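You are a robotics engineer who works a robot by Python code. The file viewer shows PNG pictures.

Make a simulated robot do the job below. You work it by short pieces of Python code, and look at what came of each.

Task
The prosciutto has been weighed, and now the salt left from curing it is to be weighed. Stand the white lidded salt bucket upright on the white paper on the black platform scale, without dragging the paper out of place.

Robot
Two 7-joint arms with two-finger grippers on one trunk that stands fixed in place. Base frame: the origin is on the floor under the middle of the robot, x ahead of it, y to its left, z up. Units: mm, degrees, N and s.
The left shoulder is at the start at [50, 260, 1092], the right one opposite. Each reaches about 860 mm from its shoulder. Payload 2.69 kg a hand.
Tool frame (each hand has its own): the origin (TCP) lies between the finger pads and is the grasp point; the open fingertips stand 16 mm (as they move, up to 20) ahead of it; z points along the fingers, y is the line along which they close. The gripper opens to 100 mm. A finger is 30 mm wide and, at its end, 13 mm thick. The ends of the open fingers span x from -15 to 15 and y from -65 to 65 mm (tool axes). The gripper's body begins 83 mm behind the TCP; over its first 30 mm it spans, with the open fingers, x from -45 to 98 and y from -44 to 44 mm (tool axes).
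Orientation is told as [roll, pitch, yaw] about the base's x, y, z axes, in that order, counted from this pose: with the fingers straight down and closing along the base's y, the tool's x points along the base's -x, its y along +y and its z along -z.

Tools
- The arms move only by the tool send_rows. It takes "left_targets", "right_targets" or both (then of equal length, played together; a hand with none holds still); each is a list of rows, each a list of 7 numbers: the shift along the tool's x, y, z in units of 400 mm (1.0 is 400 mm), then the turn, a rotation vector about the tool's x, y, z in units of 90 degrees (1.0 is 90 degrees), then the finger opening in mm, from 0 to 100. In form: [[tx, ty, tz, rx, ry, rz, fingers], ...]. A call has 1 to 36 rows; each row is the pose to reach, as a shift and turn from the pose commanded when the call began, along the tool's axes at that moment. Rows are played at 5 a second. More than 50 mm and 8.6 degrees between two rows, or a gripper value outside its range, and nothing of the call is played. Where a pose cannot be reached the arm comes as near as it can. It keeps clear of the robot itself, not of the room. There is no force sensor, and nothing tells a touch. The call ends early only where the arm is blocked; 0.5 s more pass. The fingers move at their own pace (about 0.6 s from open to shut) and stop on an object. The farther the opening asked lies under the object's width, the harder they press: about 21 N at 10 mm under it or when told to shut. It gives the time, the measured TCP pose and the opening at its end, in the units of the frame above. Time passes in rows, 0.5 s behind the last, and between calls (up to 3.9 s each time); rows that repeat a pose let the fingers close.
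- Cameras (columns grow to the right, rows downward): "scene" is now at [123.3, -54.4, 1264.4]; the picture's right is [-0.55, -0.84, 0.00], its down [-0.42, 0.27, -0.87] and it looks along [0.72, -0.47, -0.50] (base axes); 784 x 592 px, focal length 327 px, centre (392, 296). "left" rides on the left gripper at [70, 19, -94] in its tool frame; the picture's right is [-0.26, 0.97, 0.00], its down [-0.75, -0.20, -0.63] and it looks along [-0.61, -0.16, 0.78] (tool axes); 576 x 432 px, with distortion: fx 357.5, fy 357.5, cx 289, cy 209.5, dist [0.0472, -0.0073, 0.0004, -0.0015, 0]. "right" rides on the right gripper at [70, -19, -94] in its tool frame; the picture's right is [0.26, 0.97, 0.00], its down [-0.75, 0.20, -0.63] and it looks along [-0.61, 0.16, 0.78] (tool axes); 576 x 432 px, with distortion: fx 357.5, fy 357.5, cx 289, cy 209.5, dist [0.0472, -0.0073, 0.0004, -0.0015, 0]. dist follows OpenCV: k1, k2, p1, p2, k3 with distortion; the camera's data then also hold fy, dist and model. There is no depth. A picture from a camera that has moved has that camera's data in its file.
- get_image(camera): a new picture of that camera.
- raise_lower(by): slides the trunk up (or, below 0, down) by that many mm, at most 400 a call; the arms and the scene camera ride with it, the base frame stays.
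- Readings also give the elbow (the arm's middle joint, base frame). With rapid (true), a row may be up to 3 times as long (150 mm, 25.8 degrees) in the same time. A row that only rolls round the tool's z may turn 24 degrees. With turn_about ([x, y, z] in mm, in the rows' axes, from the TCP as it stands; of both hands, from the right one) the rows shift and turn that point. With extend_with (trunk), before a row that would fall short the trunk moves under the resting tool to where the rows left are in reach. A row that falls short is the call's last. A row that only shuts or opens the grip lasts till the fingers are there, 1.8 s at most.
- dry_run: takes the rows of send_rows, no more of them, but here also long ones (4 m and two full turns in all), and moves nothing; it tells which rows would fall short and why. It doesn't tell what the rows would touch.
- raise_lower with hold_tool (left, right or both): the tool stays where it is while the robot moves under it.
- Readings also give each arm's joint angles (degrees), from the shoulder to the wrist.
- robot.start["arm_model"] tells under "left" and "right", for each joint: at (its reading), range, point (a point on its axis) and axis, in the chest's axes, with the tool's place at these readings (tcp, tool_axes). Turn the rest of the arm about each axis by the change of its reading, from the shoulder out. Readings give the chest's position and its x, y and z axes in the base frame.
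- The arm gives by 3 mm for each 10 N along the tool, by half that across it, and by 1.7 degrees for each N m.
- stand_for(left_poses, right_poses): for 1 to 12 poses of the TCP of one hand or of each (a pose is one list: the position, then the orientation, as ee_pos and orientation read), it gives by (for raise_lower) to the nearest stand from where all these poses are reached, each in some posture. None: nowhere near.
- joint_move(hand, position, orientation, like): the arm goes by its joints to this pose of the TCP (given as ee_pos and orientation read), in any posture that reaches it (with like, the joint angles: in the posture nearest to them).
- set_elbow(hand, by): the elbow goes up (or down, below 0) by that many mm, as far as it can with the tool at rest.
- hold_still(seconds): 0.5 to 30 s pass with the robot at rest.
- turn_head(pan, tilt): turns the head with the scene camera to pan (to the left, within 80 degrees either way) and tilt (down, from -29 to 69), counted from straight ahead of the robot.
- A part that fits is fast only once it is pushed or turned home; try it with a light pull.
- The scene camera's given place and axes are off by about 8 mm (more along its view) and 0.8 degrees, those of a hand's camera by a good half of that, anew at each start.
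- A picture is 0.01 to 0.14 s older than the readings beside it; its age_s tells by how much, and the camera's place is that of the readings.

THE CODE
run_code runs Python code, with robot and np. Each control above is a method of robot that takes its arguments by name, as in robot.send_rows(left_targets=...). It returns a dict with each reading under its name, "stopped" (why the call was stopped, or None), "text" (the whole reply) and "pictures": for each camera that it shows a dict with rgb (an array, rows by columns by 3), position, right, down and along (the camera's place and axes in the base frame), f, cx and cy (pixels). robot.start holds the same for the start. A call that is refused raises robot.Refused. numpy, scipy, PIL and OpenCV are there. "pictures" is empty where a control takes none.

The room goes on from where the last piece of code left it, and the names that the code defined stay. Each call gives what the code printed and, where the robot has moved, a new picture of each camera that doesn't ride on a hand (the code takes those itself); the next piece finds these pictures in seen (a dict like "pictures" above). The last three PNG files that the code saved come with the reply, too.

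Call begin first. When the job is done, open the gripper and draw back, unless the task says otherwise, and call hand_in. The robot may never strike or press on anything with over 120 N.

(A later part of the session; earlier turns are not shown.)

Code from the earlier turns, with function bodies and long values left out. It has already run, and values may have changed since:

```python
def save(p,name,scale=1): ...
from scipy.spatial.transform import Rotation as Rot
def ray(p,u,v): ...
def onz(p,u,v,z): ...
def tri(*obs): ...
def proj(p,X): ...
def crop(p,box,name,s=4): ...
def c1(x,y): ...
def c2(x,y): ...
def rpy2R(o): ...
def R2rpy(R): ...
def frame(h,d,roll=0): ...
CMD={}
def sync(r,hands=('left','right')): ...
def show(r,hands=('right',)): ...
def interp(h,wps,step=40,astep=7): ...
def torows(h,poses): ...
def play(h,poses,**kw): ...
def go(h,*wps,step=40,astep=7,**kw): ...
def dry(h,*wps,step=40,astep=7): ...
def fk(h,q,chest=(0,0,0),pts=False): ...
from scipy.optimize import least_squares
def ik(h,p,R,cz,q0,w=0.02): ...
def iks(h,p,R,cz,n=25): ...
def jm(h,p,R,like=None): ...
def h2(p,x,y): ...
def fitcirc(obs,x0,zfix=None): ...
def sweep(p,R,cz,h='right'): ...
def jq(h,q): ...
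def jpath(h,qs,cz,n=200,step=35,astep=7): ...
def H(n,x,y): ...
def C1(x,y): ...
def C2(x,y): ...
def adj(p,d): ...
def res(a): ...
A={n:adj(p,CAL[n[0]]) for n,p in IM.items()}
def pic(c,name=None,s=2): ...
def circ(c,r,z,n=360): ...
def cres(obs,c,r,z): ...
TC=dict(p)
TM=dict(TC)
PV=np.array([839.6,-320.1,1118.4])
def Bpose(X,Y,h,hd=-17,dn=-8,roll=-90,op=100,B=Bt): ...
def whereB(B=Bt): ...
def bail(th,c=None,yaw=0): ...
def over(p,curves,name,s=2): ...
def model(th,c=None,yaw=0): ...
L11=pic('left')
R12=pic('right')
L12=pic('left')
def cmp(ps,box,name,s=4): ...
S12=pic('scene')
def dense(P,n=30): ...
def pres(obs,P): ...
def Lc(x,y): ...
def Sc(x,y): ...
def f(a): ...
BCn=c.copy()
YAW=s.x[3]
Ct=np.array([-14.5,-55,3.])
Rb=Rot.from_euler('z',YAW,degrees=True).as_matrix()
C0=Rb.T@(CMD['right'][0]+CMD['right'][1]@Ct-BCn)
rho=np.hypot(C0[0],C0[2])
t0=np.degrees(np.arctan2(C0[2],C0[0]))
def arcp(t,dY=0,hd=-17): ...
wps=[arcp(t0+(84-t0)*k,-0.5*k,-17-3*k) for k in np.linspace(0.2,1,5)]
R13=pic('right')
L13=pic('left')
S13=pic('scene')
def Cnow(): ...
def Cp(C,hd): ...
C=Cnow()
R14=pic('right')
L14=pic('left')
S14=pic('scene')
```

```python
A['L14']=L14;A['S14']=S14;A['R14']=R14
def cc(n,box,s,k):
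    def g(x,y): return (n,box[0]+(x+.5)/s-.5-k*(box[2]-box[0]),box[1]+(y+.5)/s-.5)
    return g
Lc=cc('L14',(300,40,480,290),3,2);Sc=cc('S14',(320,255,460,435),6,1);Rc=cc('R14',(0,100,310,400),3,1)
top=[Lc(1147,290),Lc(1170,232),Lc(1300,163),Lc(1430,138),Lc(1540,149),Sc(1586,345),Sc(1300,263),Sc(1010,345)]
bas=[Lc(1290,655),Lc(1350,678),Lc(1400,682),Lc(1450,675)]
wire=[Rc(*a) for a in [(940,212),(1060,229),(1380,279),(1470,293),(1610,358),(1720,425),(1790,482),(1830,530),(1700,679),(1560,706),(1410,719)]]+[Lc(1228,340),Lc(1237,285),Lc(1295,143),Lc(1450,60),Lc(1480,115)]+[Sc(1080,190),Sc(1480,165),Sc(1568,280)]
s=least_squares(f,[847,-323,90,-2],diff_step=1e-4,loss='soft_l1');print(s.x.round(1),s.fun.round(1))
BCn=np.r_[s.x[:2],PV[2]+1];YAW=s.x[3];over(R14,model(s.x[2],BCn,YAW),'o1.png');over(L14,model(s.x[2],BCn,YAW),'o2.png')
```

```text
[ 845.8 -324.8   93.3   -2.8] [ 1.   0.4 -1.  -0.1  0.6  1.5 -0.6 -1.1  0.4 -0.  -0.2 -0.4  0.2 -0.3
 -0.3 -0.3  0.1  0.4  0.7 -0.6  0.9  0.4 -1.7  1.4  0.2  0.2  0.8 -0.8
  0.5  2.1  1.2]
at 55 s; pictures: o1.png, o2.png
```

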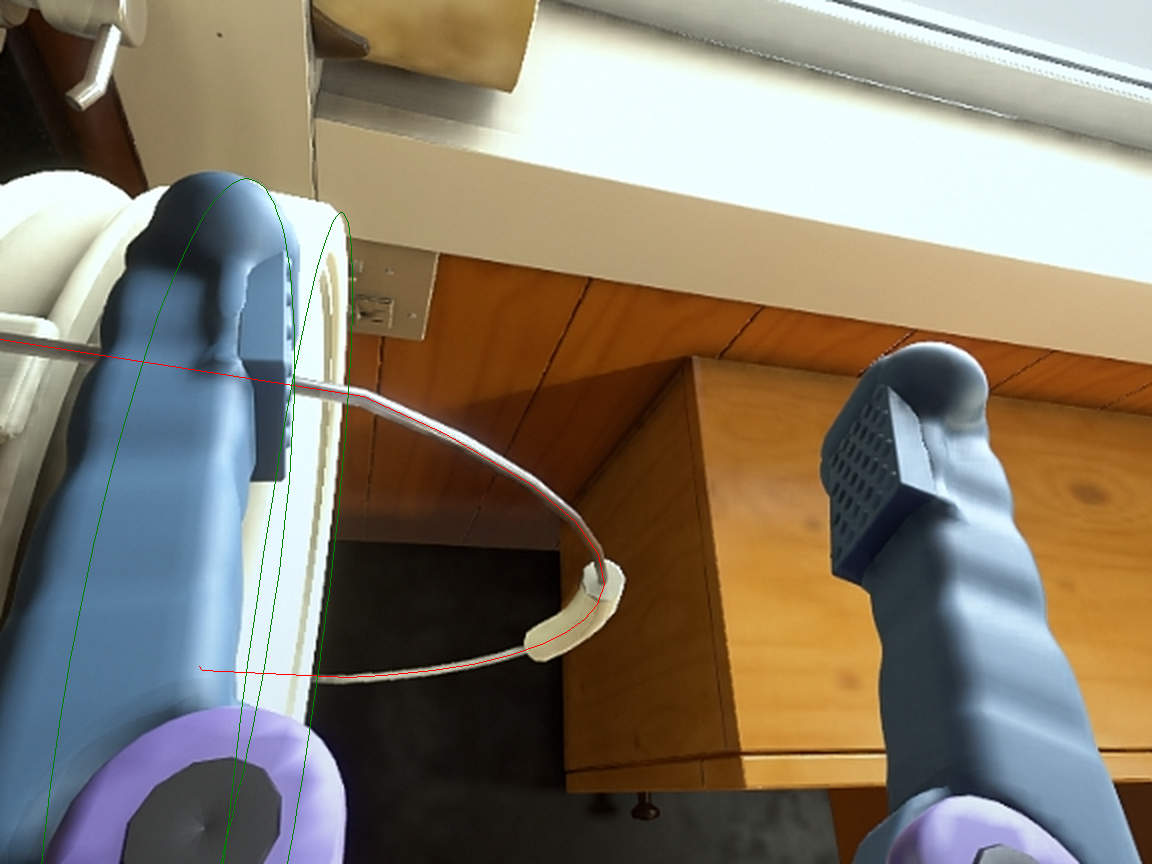

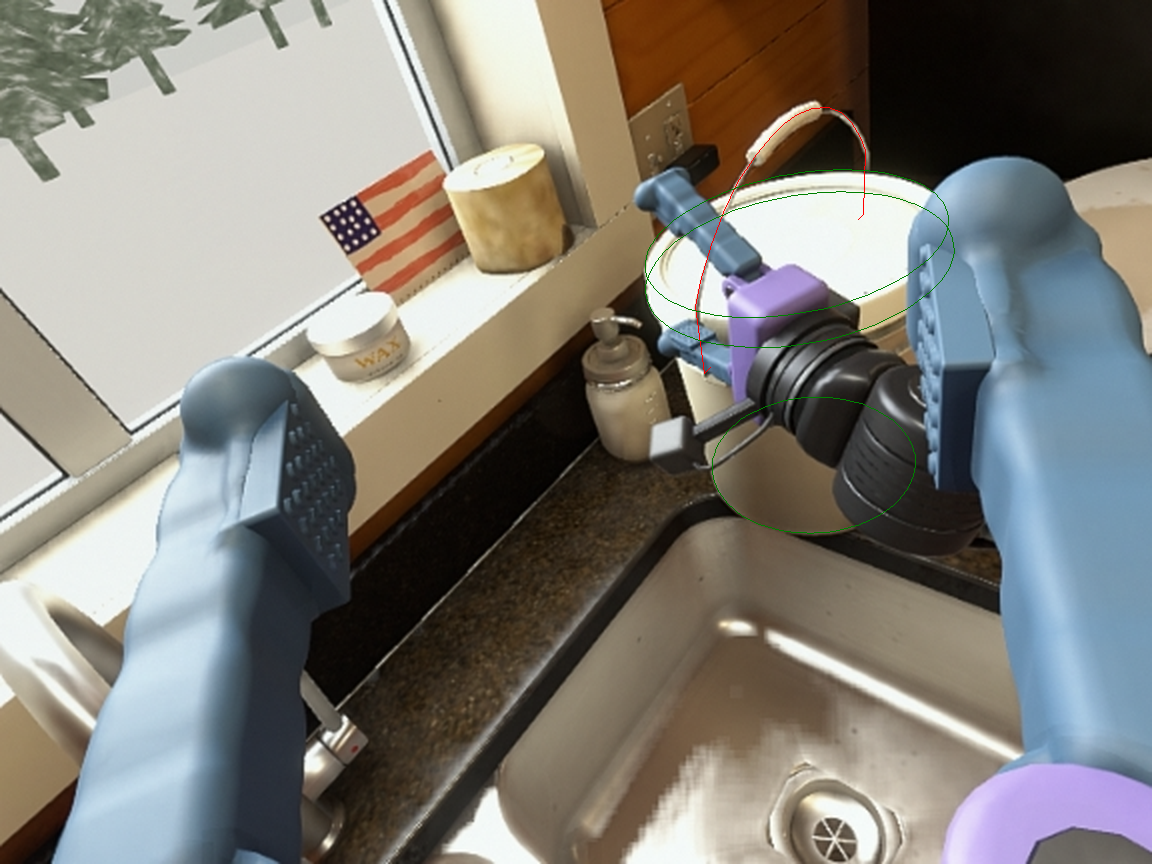

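```python
C=Cnow()
r=go('right',Cp(C+[-1,5,-2],-22),Cp(C+[-1,10,-3],-21),step=1.5,astep=1)
r=go('right',Cp(C+[-3,30,-3],-17),step=5,astep=1)
R15=pic('right','right.png');L15=pic('left','left.png');S15=pic('scene')
```

```text
t 56.5 stopped None chest z 1153.0
right [845.6, -174.2, 1211.4] [98.0, 0.4, -111.0] open 100.1 q [75.3, -7.7, -23.5, 37.9, 122.8, 43.3, -21.5] elb [369.7, -209.3, 1090.4]
  err [ 0.8 -0.3 -2.2] [ 0.4 -0.1 -0. ]
t 57.7 stopped None chest z 1153.0
right [842.2, -153.4, 1210.4] [97.9, 0.4, -107.0] open 100.1 q [73.1, -8.0, -22.7, 42.1, 125.9, 41.1, -25.6] elb [367.8, -204.2, 1072.1]
  err [ 0.6  0.8 -3.2] [ 0.4 -0.   0. ]
at 58 s; pictures: scene, right.png, left.png
```

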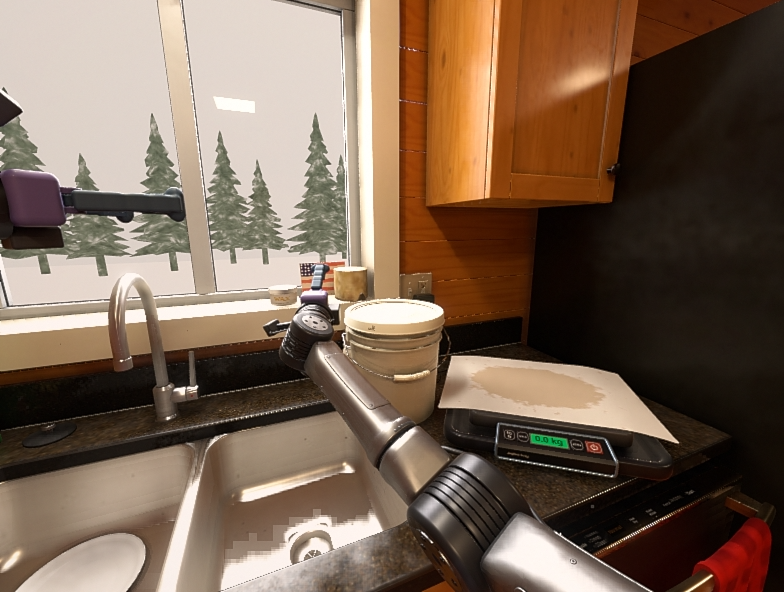

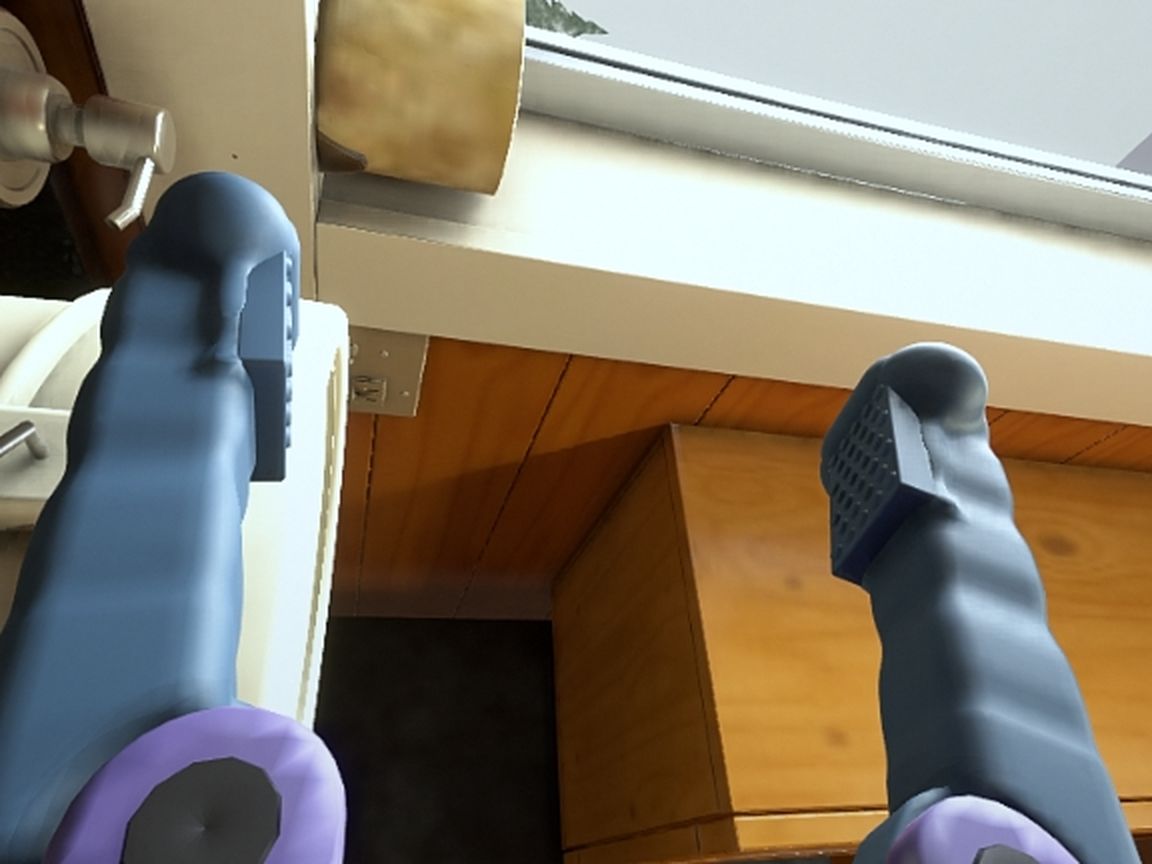

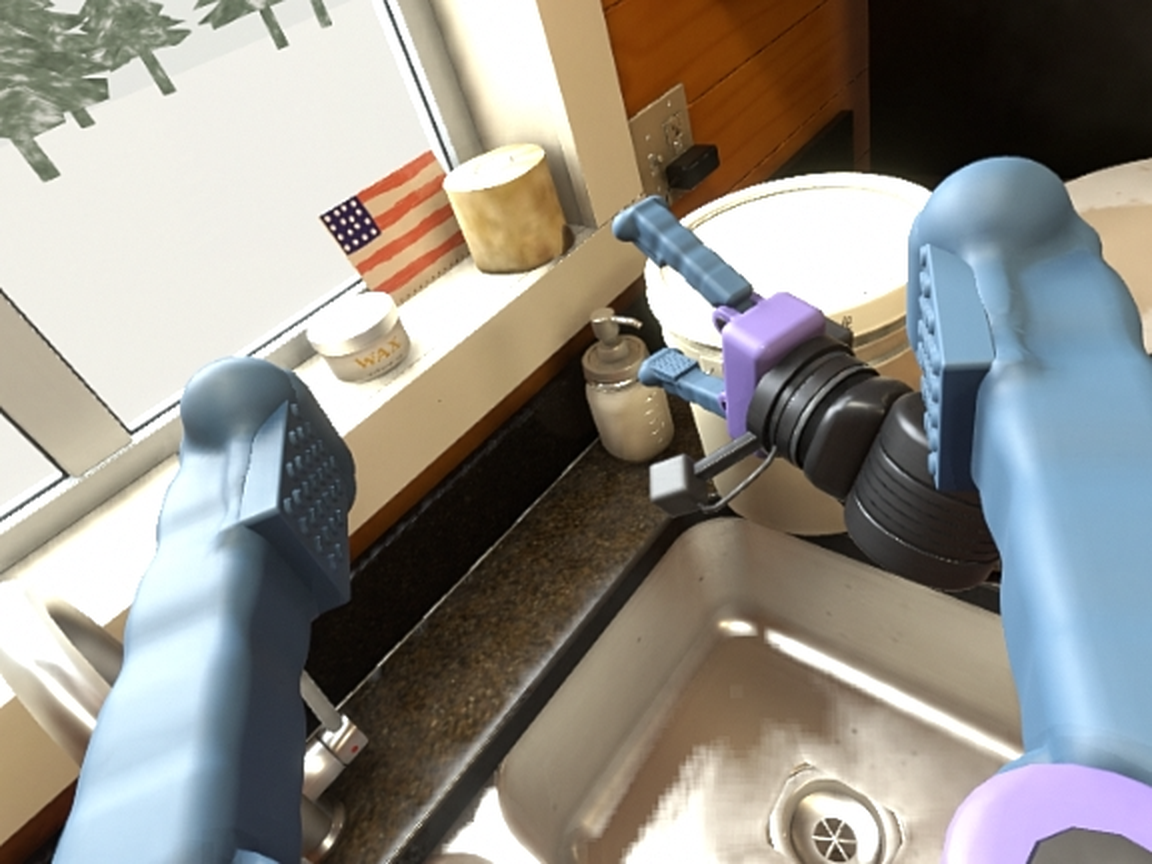

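```python
r=go('right',([760,-130,1230],frame(-10,-8,-90)),([690,-170,1240],frame(-5,-15,-90)))
for p,R in [([715,-318,1047],frame(-3,0,-90)),([846,-325,1255],frame(-3,0,-90)),([846,-325,1345],frame(-3,0,-90)),([695,-648,1310],frame(-25,0,-90)),([590,-600,1100],frame(-25,0,-90))]:
    print(p);sweep(np.array(p),R,1220)
```

```text
t 59.4 stopped None chest z 1153.0
right [690.2, -170.0, 1237.0] [105.3, 0.2, -94.7] open 100.1 q [49.3, 5.1, -23.2, 98.1, 151.9, 48.8, -53.8] elb [311.3, -283.3, 951.2]
  err [ 0.2  0.  -3. ] [ 0.2 -0.3  0.3]
[715, -318, 1047]
   [  69.   49.  -90.   88.  -29.  -47. -158.] [ 267. -495. 1138.]
   [ 69.  49. -90.  88. 151.  47.  22.] [ 267. -495. 1138.]
   [  49.   45.  -60.   88.  -30.  -39. -177.] [ 242. -482. 1068.]
   [ 49.  45. -60.  88. 150.  39.   3.] [ 242. -482. 1068.]
   [ 33.  32. -30.  88. -25. -30. 154.] [ 218. -427.  990.]
   [ 33.  32. -30.  88. 155.  30. -26.] [ 218. -427.  990.]
   [ 26.   8.   0.  88.   1. -24.  96.] [ 210. -303.  934.]
   [  26.    8.    0.   88. -179.   24.  -84.] [ 210. -303.  934.]
   [ 33. -18.  30.  88.  26. -32.  37.] [ 235. -165.  963.]
   [  33.  -18.   30.   88. -154.   32. -143.] [ 235. -165.  963.]
[846, -325, 1255]
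   [ 93.  32. -90.  55.   8. -26. 173.] [ 339. -420. 1237.]
   [  93.   32.  -90.   55. -172.   26.   -7.] [ 339. -420. 1237.]
   [ 80.  29. -60.  55.   9. -28. 146.] [ 344. -406. 1179.]
   [  80.   29.  -60.   55. -171.   28.  -34.] [ 344. -406. 1179.]
   [ 70.  20. -30.  55.   8. -30. 118.] [ 351. -364. 1129.]
   [  70.   20.  -30.   55. -172.   30.  -62.] [ 351. -364. 1129.]
   [ 66.   6.   0.  55.   5. -31.  88.] [ 358. -294. 1106.]
   [  66.    6.    0.   55. -175.   31.  -92.] [ 358. -294. 1106.]
   [ 70.  -9.  30.  55.   0. -32.  59.] [ 364. -220. 1125.]
   [  70.   -9.   30.   55. -180.   32. -121.] [ 364. -220. 1124.]
[846, -325, 1345]
   [102.  30. -90.  50.  28. -26. 154.] [ 341. -405. 1281.]
   [ 102.   30.  -90.   50. -152.   26.  -26.] [ 341. -405. 1281.]
   [ 90.  27. -60.  50.  23. -31. 132.] [ 353. -393. 1230.]
   [  90.   27.  -60.   50. -157.   31.  -48.] [ 353. -393. 1230.]
   [ 81.  18. -30.  50.  15. -35. 111.] [ 365. -354. 1187.]
   [  81.   18.  -30.   50. -165.   35.  -69.] [ 365. -354. 1187.]
   [ 77.   6.   0.  50.   4. -37.  88.] [ 375. -292. 1168.]
   [  77.    6.    0.   50. -176.   37.  -92.] [ 375. -292. 1168.]
   [ 81.  -7.  30.  50.  -7. -37.  65.] [ 377. -228. 1185.]
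   [  81.   -7.   30.   50.  173.   37. -115.] [ 377. -228. 1185.]
[695, -648, 1310]
   [101.  67. -90.  70.  21. -30. 157.] [ 195. -556. 1248.]
   [ 101.   67.  -90.   70. -159.   30.  -23.] [ 195. -556. 1248.]
   [ 82.  65. -60.  70.  22. -33. 142.] [ 206. -551. 1207.]
   [  82.   65.  -60.   70. -158.   33.  -38.] [ 206. -551. 1207.]
   [ 66.  57. -30.  70.  21. -37. 124.] [ 228. -532. 1159.]
   [  66.   57.  -30.   70. -159.   37.  -56.] [ 228. -532. 1159.]
   [ 59.  41.   0.  70.  16. -42.  98.] [ 274. -476. 1109.]
   [  59.   41.    0.   70. -164.   42.  -82.] [ 274. -476. 1109.]
   [ 66.  20.  30.  70.   6. -47.  66.] [ 338. -380. 1109.]
   [  66.   20.   30.   70. -174.   47. -114.] [ 338. -380. 1109.]
[590, -600, 1100]
   [  71.   83.  -90.   99.  -24.  -45. -154.] [ 108. -585. 1200.]
   [ 71.  83. -90.  99. 156.  45.  26.] [ 108. -585. 1200.]
   [  44.   82.  -60.   99.  -24.  -44. -159.] [ 102. -584. 1181.]
   [ 44.  82. -60.  99. 156.  44.  21.] [ 102. -584. 1181.]
   [  20.   77.  -30.   99.  -23.  -41. -168.] [  94. -580. 1148.]
   [ 20.  77. -30.  99. 157.  41.  12.] [  94. -580. 1148.]
   [  6.  58.   0.  99. -14. -35. 160.] [  89. -540. 1049.]
   [-44. 122.   0.  99. 159.  58.  62.] [ 185. -540. 1332.]
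   [  6.  58.   0.  99. 166.  35. -20.] [  89. -540. 1049.]
   [ 20.  18.  30.  99.  16. -35.  82.] [ 170. -371.  933.]
   [  20.   18.   30.   99. -164.   35.  -98.] [ 170. -371.  933.]
at 59 s; pictures: scene
```

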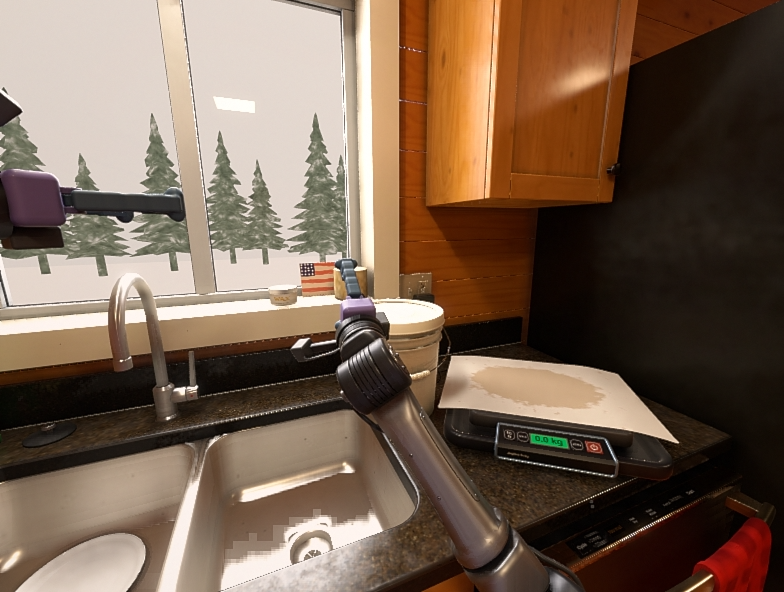

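```python
r=robot.raise_lower(by=70);sync(r);show(r,('left','right'))
q0=np.array(r['right_joint angles']);cz=r['chest position'][2]
qa=np.array([42,28,-25,105,q0[4],20,-54]);qb=np.array([42,28,-25,105,q0[4],-25,-54]);qc=np.array([42,28,-25,105,0,-35,-60])
ps=jpath('right',[q0,qa,qb,qc],cz);print(len(ps));print(np.array([p[0] for p in ps]).round())
print(robot.dry_run(right_targets=torows('right',ps[:36]))['text'])
```

```text
t 60.8 stopped None chest z 1223.8
left [640.6, 90.2, 1453.6] [66.8, 89.7, -162.8] open 100.0 q [120.6, 39.3, -96.0, 83.4, -54.9, 16.4, -12.1] elb [283.7, 453.9, 1356.0]
right [691.2, -171.6, 1306.6] [105.2, 0.2, -94.9] open 100.1 q [49.4, 5.7, -23.8, 98.1, 151.6, 48.9, -52.8] elb [315.4, -284.6, 1022.4]
33
[[ 685. -188. 1311.]
 [ 676. -201. 1313.]
 [ 666. -210. 1313.]
 [ 654. -215. 1311.]
 [ 640. -205. 1314.]
 [ 626. -186. 1321.]
 [ 611. -167. 1327.]
 [ 593. -150. 1331.]
 [ 573. -134. 1333.]
 [ 552. -121. 1333.]
 [ 534. -108. 1327.]
 [ 537. -103. 1319.]
 [ 541.  -98. 1310.]
 [ 546.  -94. 1301.]
 [ 551.  -91. 1292.]
 [ 558.  -90. 1282.]
 [ 565.  -90. 1273.]
 [ 573.  -91. 1265.]
 [ 582.  -93. 1257.]
 [ 590.  -96. 1249.]
 [ 599. -101. 1243.]
 [ 608. -107. 1237.]
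 [ 617. -114. 1232.]
 [ 626. -122. 1228.]
 [ 635. -131. 1225.]
 [ 643. -142. 1223.]
 [ 650. -152. 1223.]
 [ 657. -164. 1224.]
 [ 662. -176. 1226.]
 [ 667. -188. 1230.]
 [ 670. -201. 1234.]
 [ 673. -213. 1240.]
 [ 674. -222. 1245.]]
right hand would fall short: row 32, 33 (row 32: joint 5 at its end (1 is at the shoulder); short by 5.0 mm and 115.0 degrees; another posture of the arm reaches the last pose; with extend_with the robot looks for a place from which the rows are in reach)
at 61 s; pictures: scene
```

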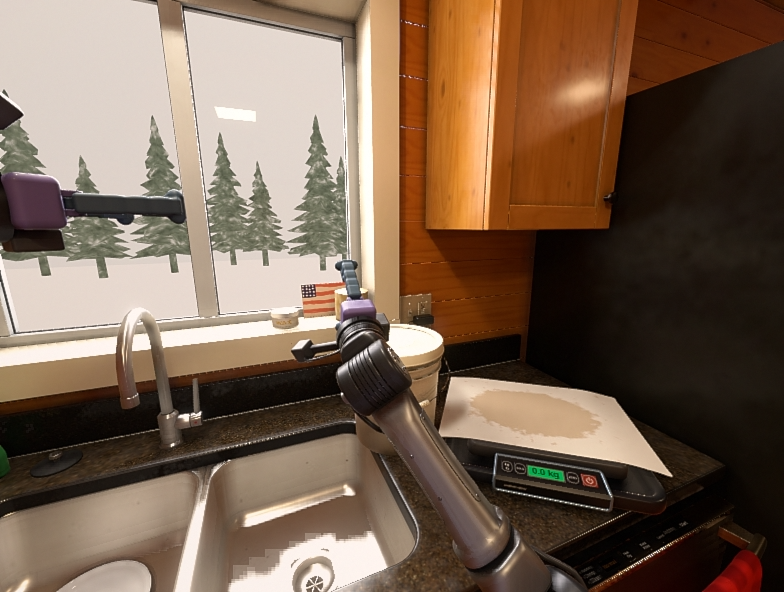

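```python
pt=np.array([640,-330,1260]);Rt=frame(0,-10,90)
q,e=ik('right',pt,Rt,cz,[42,28,-25,105,0,-35,-60]);print(q,e)
for s_ in np.linspace(0,1,9):
    a,B,P=fk('right',q0+(q-q0)*s_,np.array([0,0,cz]),True);print(a.round(),P[3].round(),(a+B@[98,-20,-100]).round())
try: r=jm('right',pt,Rt,q)
except robot.Refused as e: print(e)
```

```text
[ 35.9  35.1 -13.1 112.5   3.4 -43.5 -55.3] 0.0
[ 690. -171. 1308.] [ 312. -285. 1024.] [ 607.  -65. 1262.]
[ 662. -206. 1356.] [ 304. -306. 1018.] [ 616. -108. 1265.]
[ 628. -213. 1388.] [ 296. -327. 1013.] [ 618. -147. 1264.]
[ 602. -201. 1397.] [ 286. -348. 1010.] [ 618. -184. 1258.]
[ 593. -184. 1382.] [ 275. -369. 1008.] [ 617. -224. 1249.]
[ 602. -180. 1349.] [ 264. -389. 1007.] [ 612. -270. 1241.]
[ 621. -203. 1309.] [ 251. -409. 1008.] [ 601. -323. 1239.]
[ 638. -255. 1276.] [ 239. -428. 1010.] [ 577. -378. 1246.]
[ 640. -330. 1260.] [ 226. -446. 1014.] [ 538. -428. 1262.]
t 65.0 stopped None chest z 1223.9
right [639.1, -330.3, 1260.4] [-100.2, 0.2, 90.1] open 100.1 q [69.8, 63.4, -65.5, 112.4, -11.2, -45.7, -3.1] elb [209.5, -547.6, 1173.7]
at 65 s; pictures: scene
```

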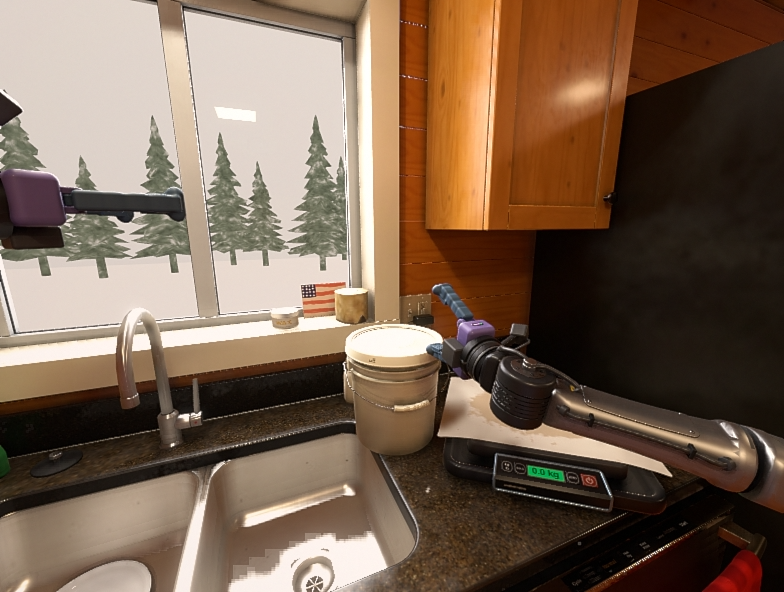

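```python
wps=[([560,-520,1260],frame(-25,15,0))]
print(dry('right',*wps))
r=go('right',*wps,astep=8)
R16=pic('right','right.png')
wps=[([470,-470,1060],frame(-38,-12,0))]
print(dry('right',*wps))
S16=pic('scene')
```

```text
every row is in reach
t 67.8 stopped None chest z 1223.6
right [560.3, -519.9, 1257.2] [-0.1, 74.8, 155.1] open 100.1 q [92.9, 83.1, -77.0, 114.6, 32.2, -63.9, -114.6] elb [110.9, -586.5, 1231.6]
  err [ 0.3  0.1 -2.8] [0.1 0.2 0.2]
every row is in reach
at 68 s; pictures: scene, right.png
```

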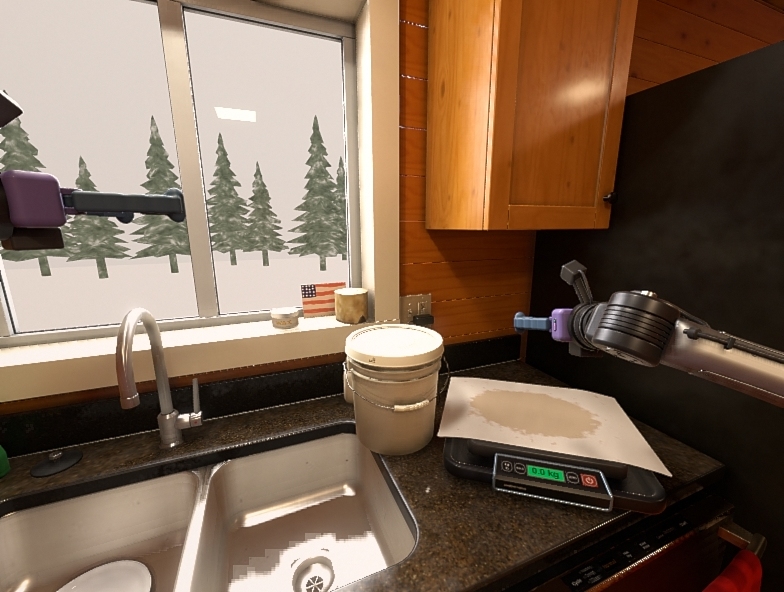

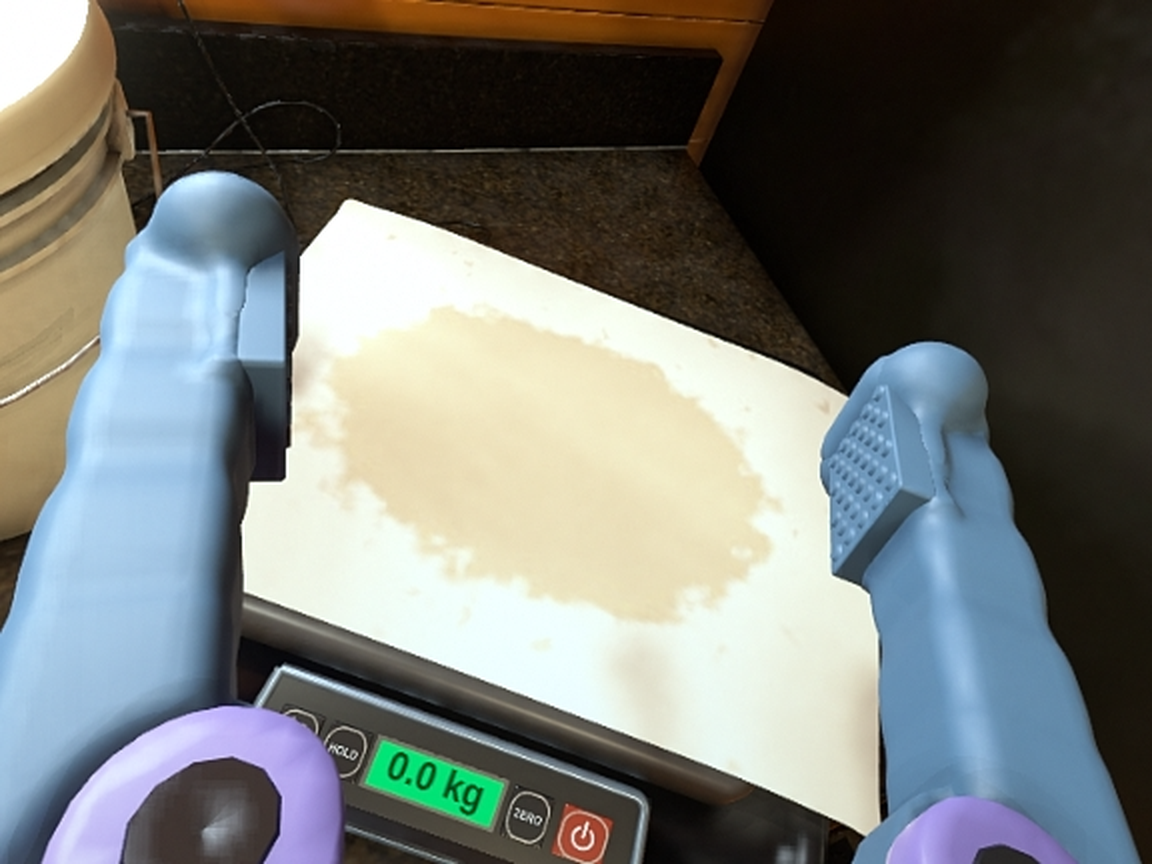

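```python
A['R16']=R16;A['S16']=S16
def T(*obs): return tri(*[(A[n],u,v) for n,u,v in obs])
print('pc4',T(H('R16',350,199),H('R3',615,386),H('R1',688,383),H('R2',735,506)))
print('spot',T(H('R16',540,644),H('R3',660,824),H('R1',742,784)))
print('spot2',T(H('R16',390,237),H('R3',640,426),H('R2',763,568)))
print('pc2',T(('S1',685,413),('S2',669,490),('S0',579,269)),'pc3',T(('S1',621,352),('S2',613,408),('S0',537,225)))
for n,a in [('S2',(669,490)),('S2',(613,408)),('S2',(437,448)),('S2',(451,387))]: print(onz(A[n],*a,967).round())
print('platform front',[onz(A['R16'],*H('R16',*a)[1:],962).round() for a in [(250,600),(740,795)]],[onz(A['R3'],*H('R3',*a)[1:],962).round() for a in [(420,660),(600,850)]])
print('stain',[onz(A['R16'],*H('R16',*a)[1:],972).round() for a in [(330,370),(770,545),(560,335),(500,575),(545,450)]])
print('far edge',[onz(A['R16'],*H('R16',*a)[1:],972).round() for a in [(450,233),(600,292),(800,370)]])
crop(A['S2'],(420,370,690,540),'o1.png',5)
```

```text
pc4 (array([ 953.8, -559.2,  967.4]), [2.3, 1.4, 1.3, 3.3])
spot (array([ 591. , -587.1,  970.3]), [0.6, 1.2, 1.4])
spot2 (array([ 905.1, -579.1,  973.1]), [0.6, 2.3, 2.9])
pc2 (array([ 446.7, -734.1,  962.6]), [0.9, 0.4, 1.1]) pc3 (array([ 685.2, -920.7,  961.2]), [2.2, 1.0, 1.8])
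[ 444. -728.  967.]
[ 678. -910.  967.]
[ 717. -377.  967.]
[ 951. -560.  967.]
platform front [array([ 660., -452.,  962.]), array([ 490., -665.,  962.])] [array([ 674., -429.,  962.]), array([ 577., -553.,  962.])]
stain [array([ 793., -516.,  972.]), array([ 607., -750.,  972.]), array([ 796., -675.,  972.]), array([ 634., -577.,  972.]), array([ 706., -631.,  972.])]
far edge [array([ 907., -625.,  972.]), array([ 833., -722.,  972.]), array([ 731., -854.,  972.])]
at 68 s; pictures: o1.png
```

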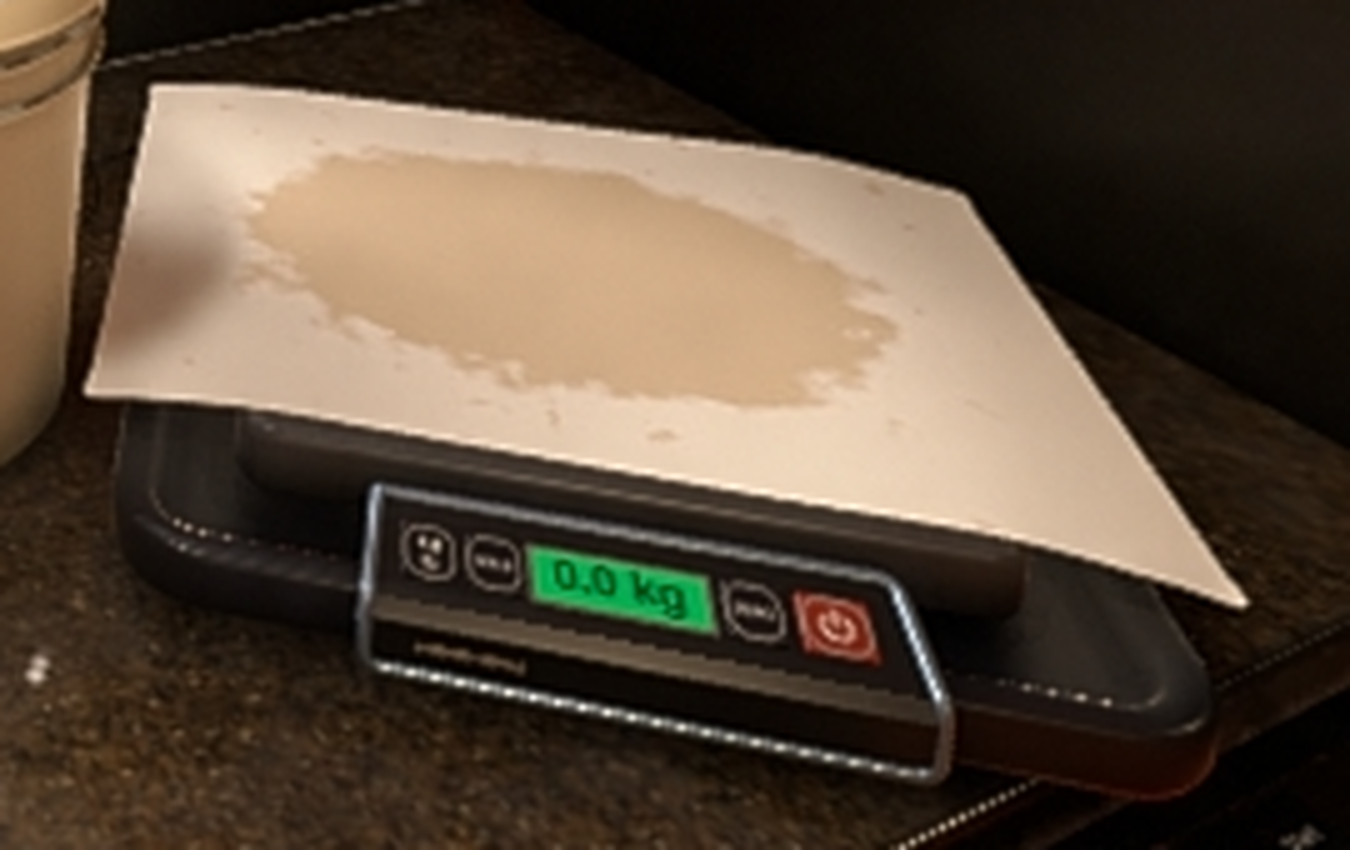

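```python
wps=[([600,-380,1200],frame(-8,0,90)),([655,-325,1075],frame(-3,0,90))]
print(dry('right',*wps))
r=go('right',*wps,astep=8)
R17=pic('right','right.png');L17=pic('left','left.png');S17=pic('scene')
```

```text
every row is in reach
t 71.6 stopped None chest z 1223.3
right [650.9, -326.9, 1075.8] [-89.9, -0.3, 86.7] open 100.1 q [60.9, 58.3, -79.1, 105.1, -26.2, -50.8, 12.7] elb [218.5, -529.8, 1134.4]
  err [-4.1 -1.9  0.8] [ 0.3  0.1 -0.3]
at 72 s; pictures: scene, right.png, left.png
```

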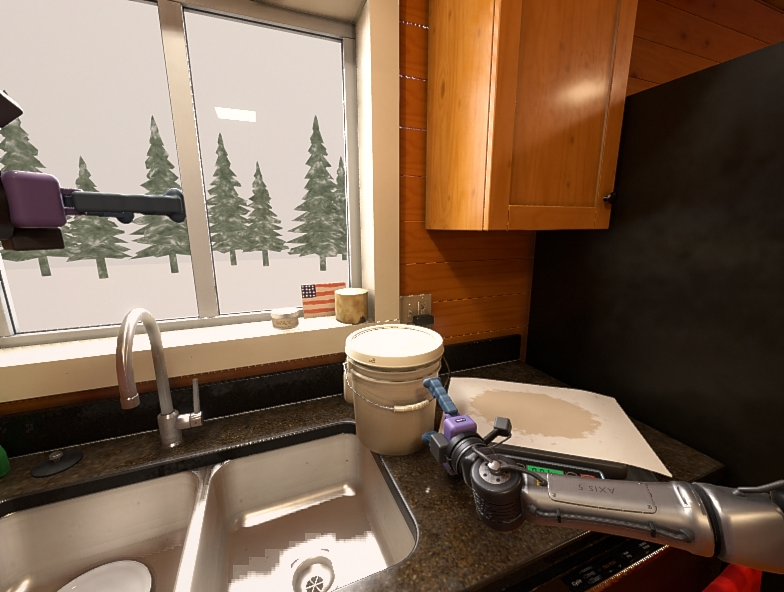

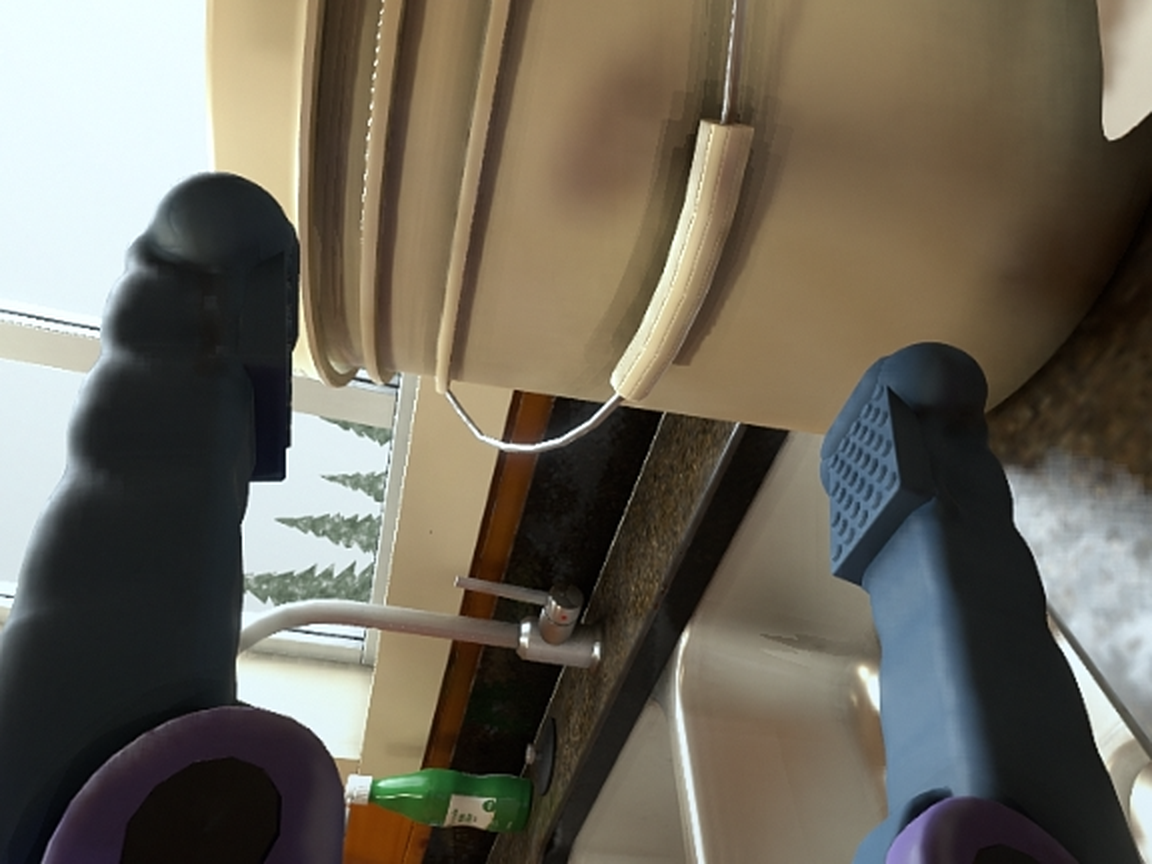

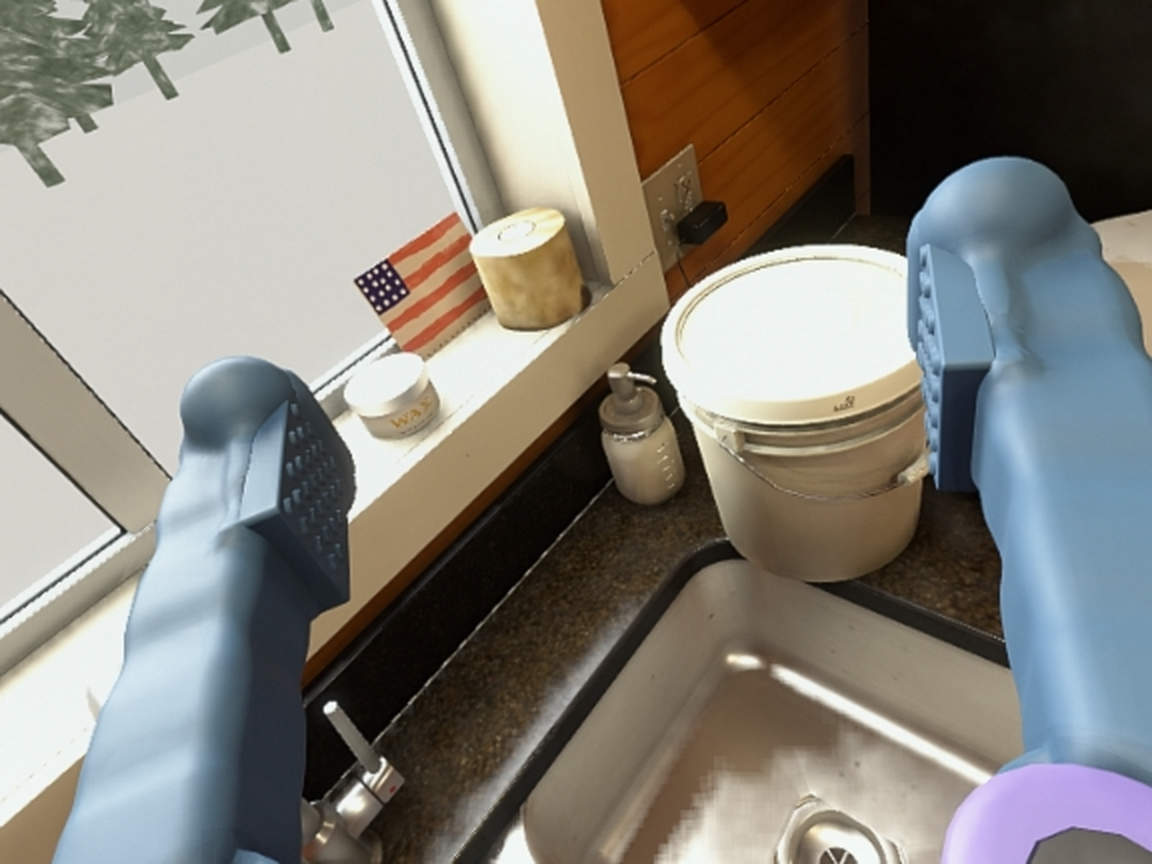

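```python
r=go('left',([650,20,1330],frame(-75,0)))
r=go('right',([685,-318,1048],frame(-3,0,90),40),step=15)
r=go('right',(None,None,40))
R18=pic('right','right.png');L18=pic('left','left.png');S18=pic('scene')
```

```text
t 72.9 stopped None chest z 1223.4
left [650.8, 18.5, 1330.9] [-177.1, 89.6, -72.5] open 100.0 q [86.7, 26.1, -63.7, 68.1, -38.6, 41.5, -56.8] elb [356.3, 390.5, 1214.8]
  err [ 0.8 -1.5  0.9] [-0.4 -0.1 -0.4]
t 73.9 stopped None chest z 1222.3
right [682.9, -317.5, 1048.0] [-89.9, -0.2, 86.7] open 40.5 q [61.3, 52.3, -81.1, 95.6, -29.8, -48.4, 16.5] elb [243.0, -508.0, 1119.8]
  err [-2.1  0.5  0. ] [ 0.2  0.1 -0.3]
t 74.2 stopped None chest z 1222.3
right [683.3, -317.3, 1047.9] [-89.9, -0.2, 86.7] open 40.5 q [61.3, 52.2, -81.0, 95.5, -29.7, -48.3, 16.4] elb [240.7, -512.0, 1121.0]
  err [-1.7  0.7 -0.1] [ 0.2  0.1 -0.3]
at 74 s; pictures: scene, right.png, left.png
```

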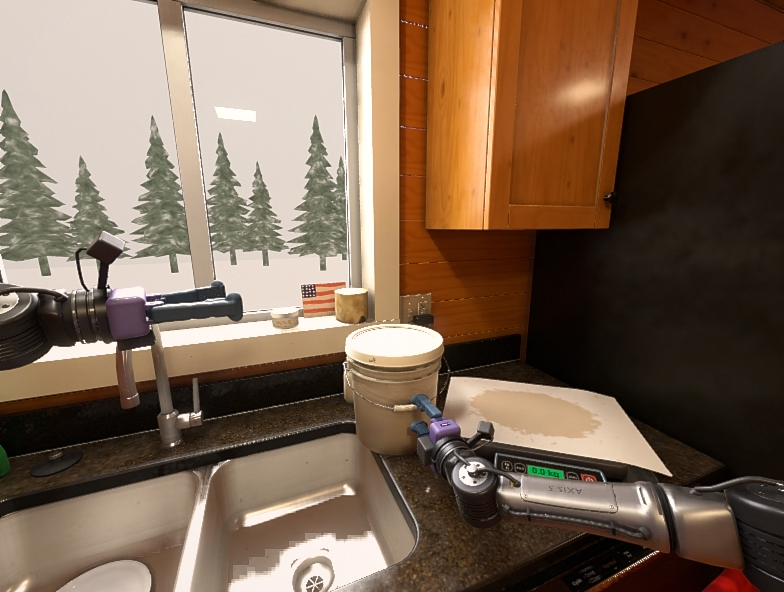

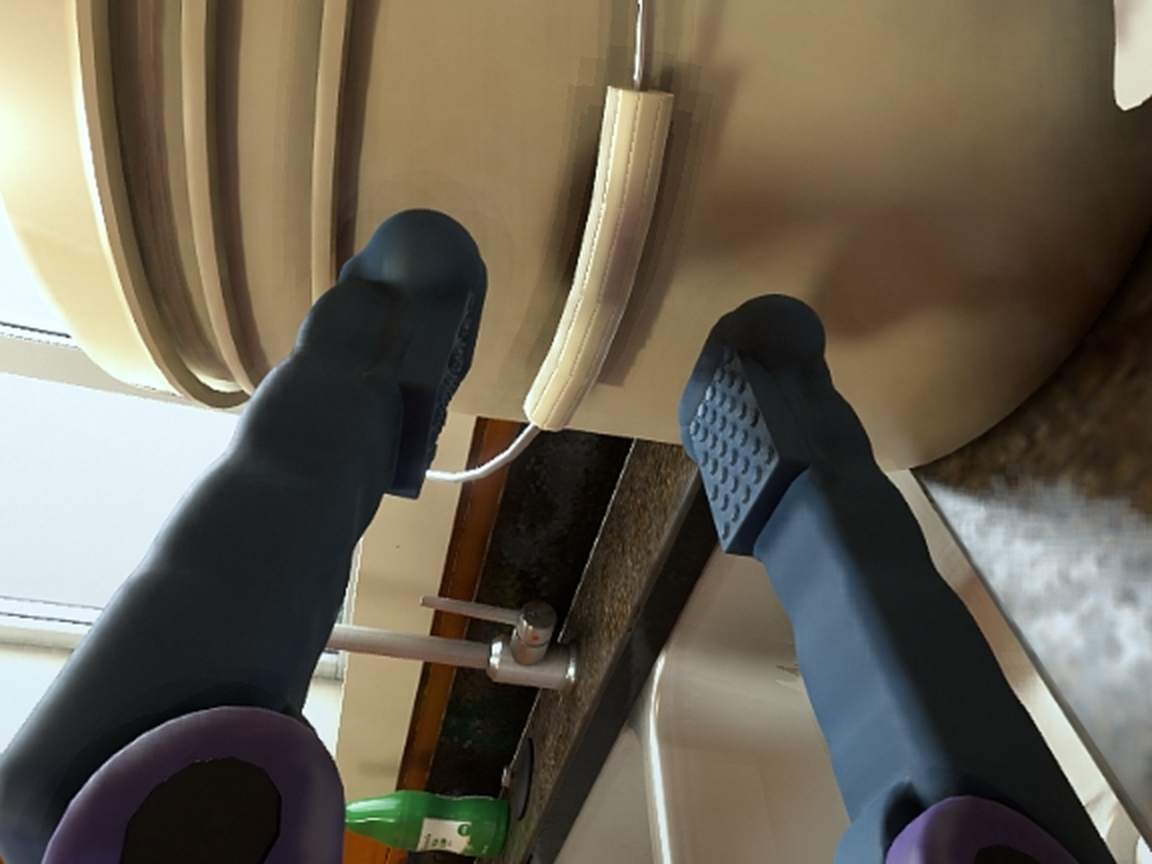

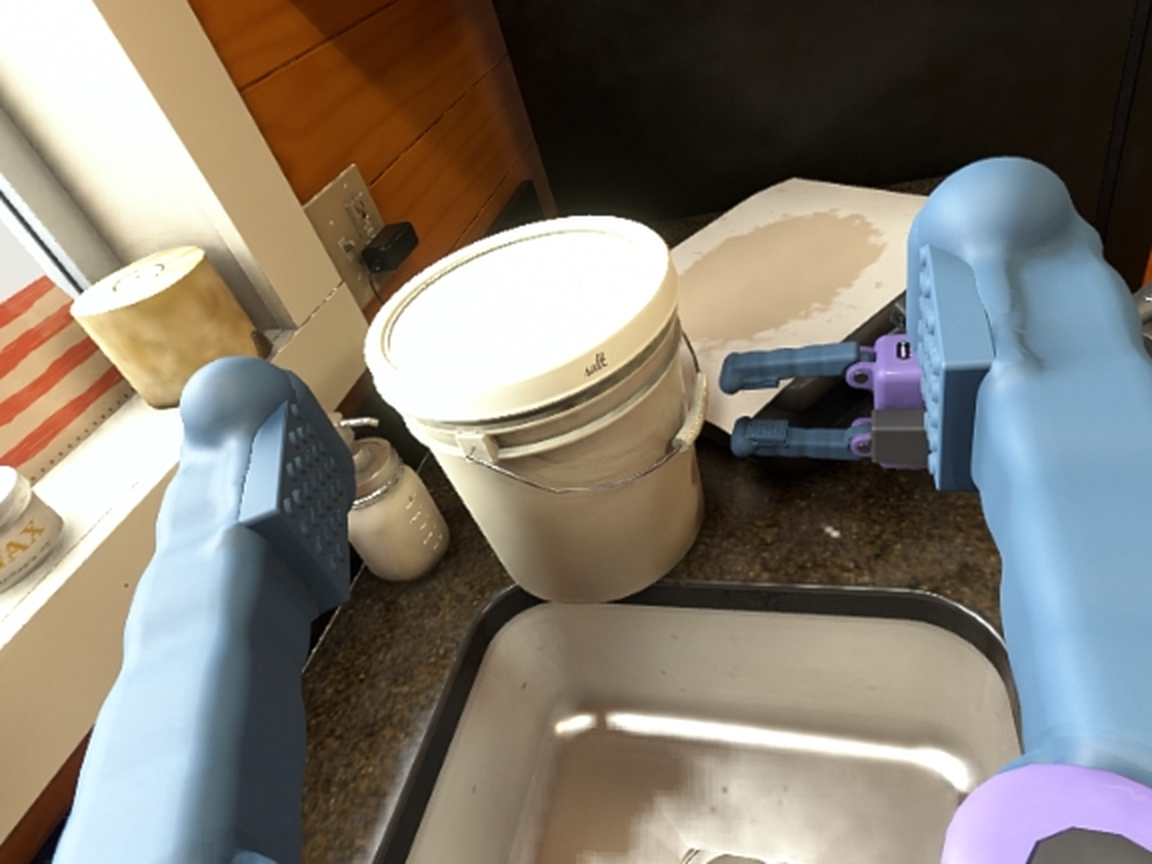

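```python
for n in ['R17','R18','L17','L18','S17','S18']: A[n]=globals()[n]
gR=T(H('R17',727,123),H('R18',639,90),H('L18',701,378));gL=T(H('R17',623,394),H('R18',541,421),H('L18',677,447),H('L17',899,481))
print('grip right end',gR,'left end',gL)
print('hole',T(H('L18',470,448),H('L17',724,437)))
top=[H('L18',*a) for a in [(365,345),(400,292),(500,232),(590,216),(650,228)]]+[H('L17',*a) for a in [(663,340),(700,282),(780,250),(850,244)]]
sk=[H('R18',*a) for a in [(112,150),(135,280),(175,370)]]+[H('R17',*a) for a in [(318,50),(309,200),(318,330)]]+[H('L18',*a) for a in [(500,422),(580,397),(650,350)]]
bas=[H('L18',*a) for a in [(530,592),(580,603),(640,592),(685,555)]]+[H('L17',*a) for a in [(750,562),(820,582),(890,562)]]
wire=[H('R18',*a) for a in [(640,5),(639,85),(625,220),(595,325),(535,428),(495,464),(450,478)]]+[H('R17',*a) for a in [(736,5),(727,120),(700,240),(620,398),(570,438),(520,450),(482,438),(452,400)]]+[H('L18',*a) for a in [(520,479),(560,492),(620,485),(660,465),(690,345)]]
def f2(a):
    c=np.r_[a[:2],a[4]]
    return pres(top,circ(c,114.2,1166.1,1500))+pres(bas,circ(c,98,915,1500))+pres(sk,circ(c,119.4,1143.6,1500))+pres(wire,dense(bail(a[2],c,a[3])))
s=least_squares(f2,[846,-323,212,-2.8,1119],diff_step=1e-4,loss='soft_l1');print(s.x.round(1),s.fun.round(1))
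BCn=np.r_[s.x[:2],s.x[4]];YAW=s.x[3];TH=s.x[2]
over(R18,model(TH,BCn,YAW),'o1.png');over(L18,model(TH,BCn,YAW),'o2.png')
print('apex',bail(TH,BCn,YAW)[9])
for n,a,b in [('pad near -x',(417,498),(724,550)),('pad far +x',(473,293),(727,348)),('tip',(425,209),(778,294))]: print(n,tri(h2(TC,*a),h2(TM,*b)))
```

```text
grip right end (array([ 728.9, -357.6, 1044.6]), [0.9, 2.6, 3.2]) left end (array([ 735.6, -275. , 1045.9]), [1.2, 3.2, 3.6, 0.6])
hole (array([ 831.9, -181.3, 1142.8]), [0.9, 0.9])
[ 846.8 -322.4  212.7   -3.1 1113.2] [-1.7 -1.9  0.5  0.7  2.3 -1.8 -2.4 -1.8 -0.5 -2.6 -3.1 -0.7 -0.3 -0.4
  0.6  2.4 18.8 12.9  7.5 16.9 13.9 12.3  1.5  2.5  3.  -2.5 -0.3  3.9
  4.2  2.1  1.7  3.9 -1.4  0.2  0.4  0.2 -0.8  0.6  0.2  1.3 -3.9 -4.3
 -2.4 -1.8  3.3]
apex [ 731.68041882 -316.1181665  1039.27232848]
pad near -x (array([ -9. , -23.7, -22.6]), [0.0, 0.0])
pad far +x (array([  9.9, -21.7,   5.6]), [0.1, 0.1])
tip (array([ 15. , -32.2,  20.2]), [0.1, 0.1])
at 74 s; pictures: o1.png, o2.png
```

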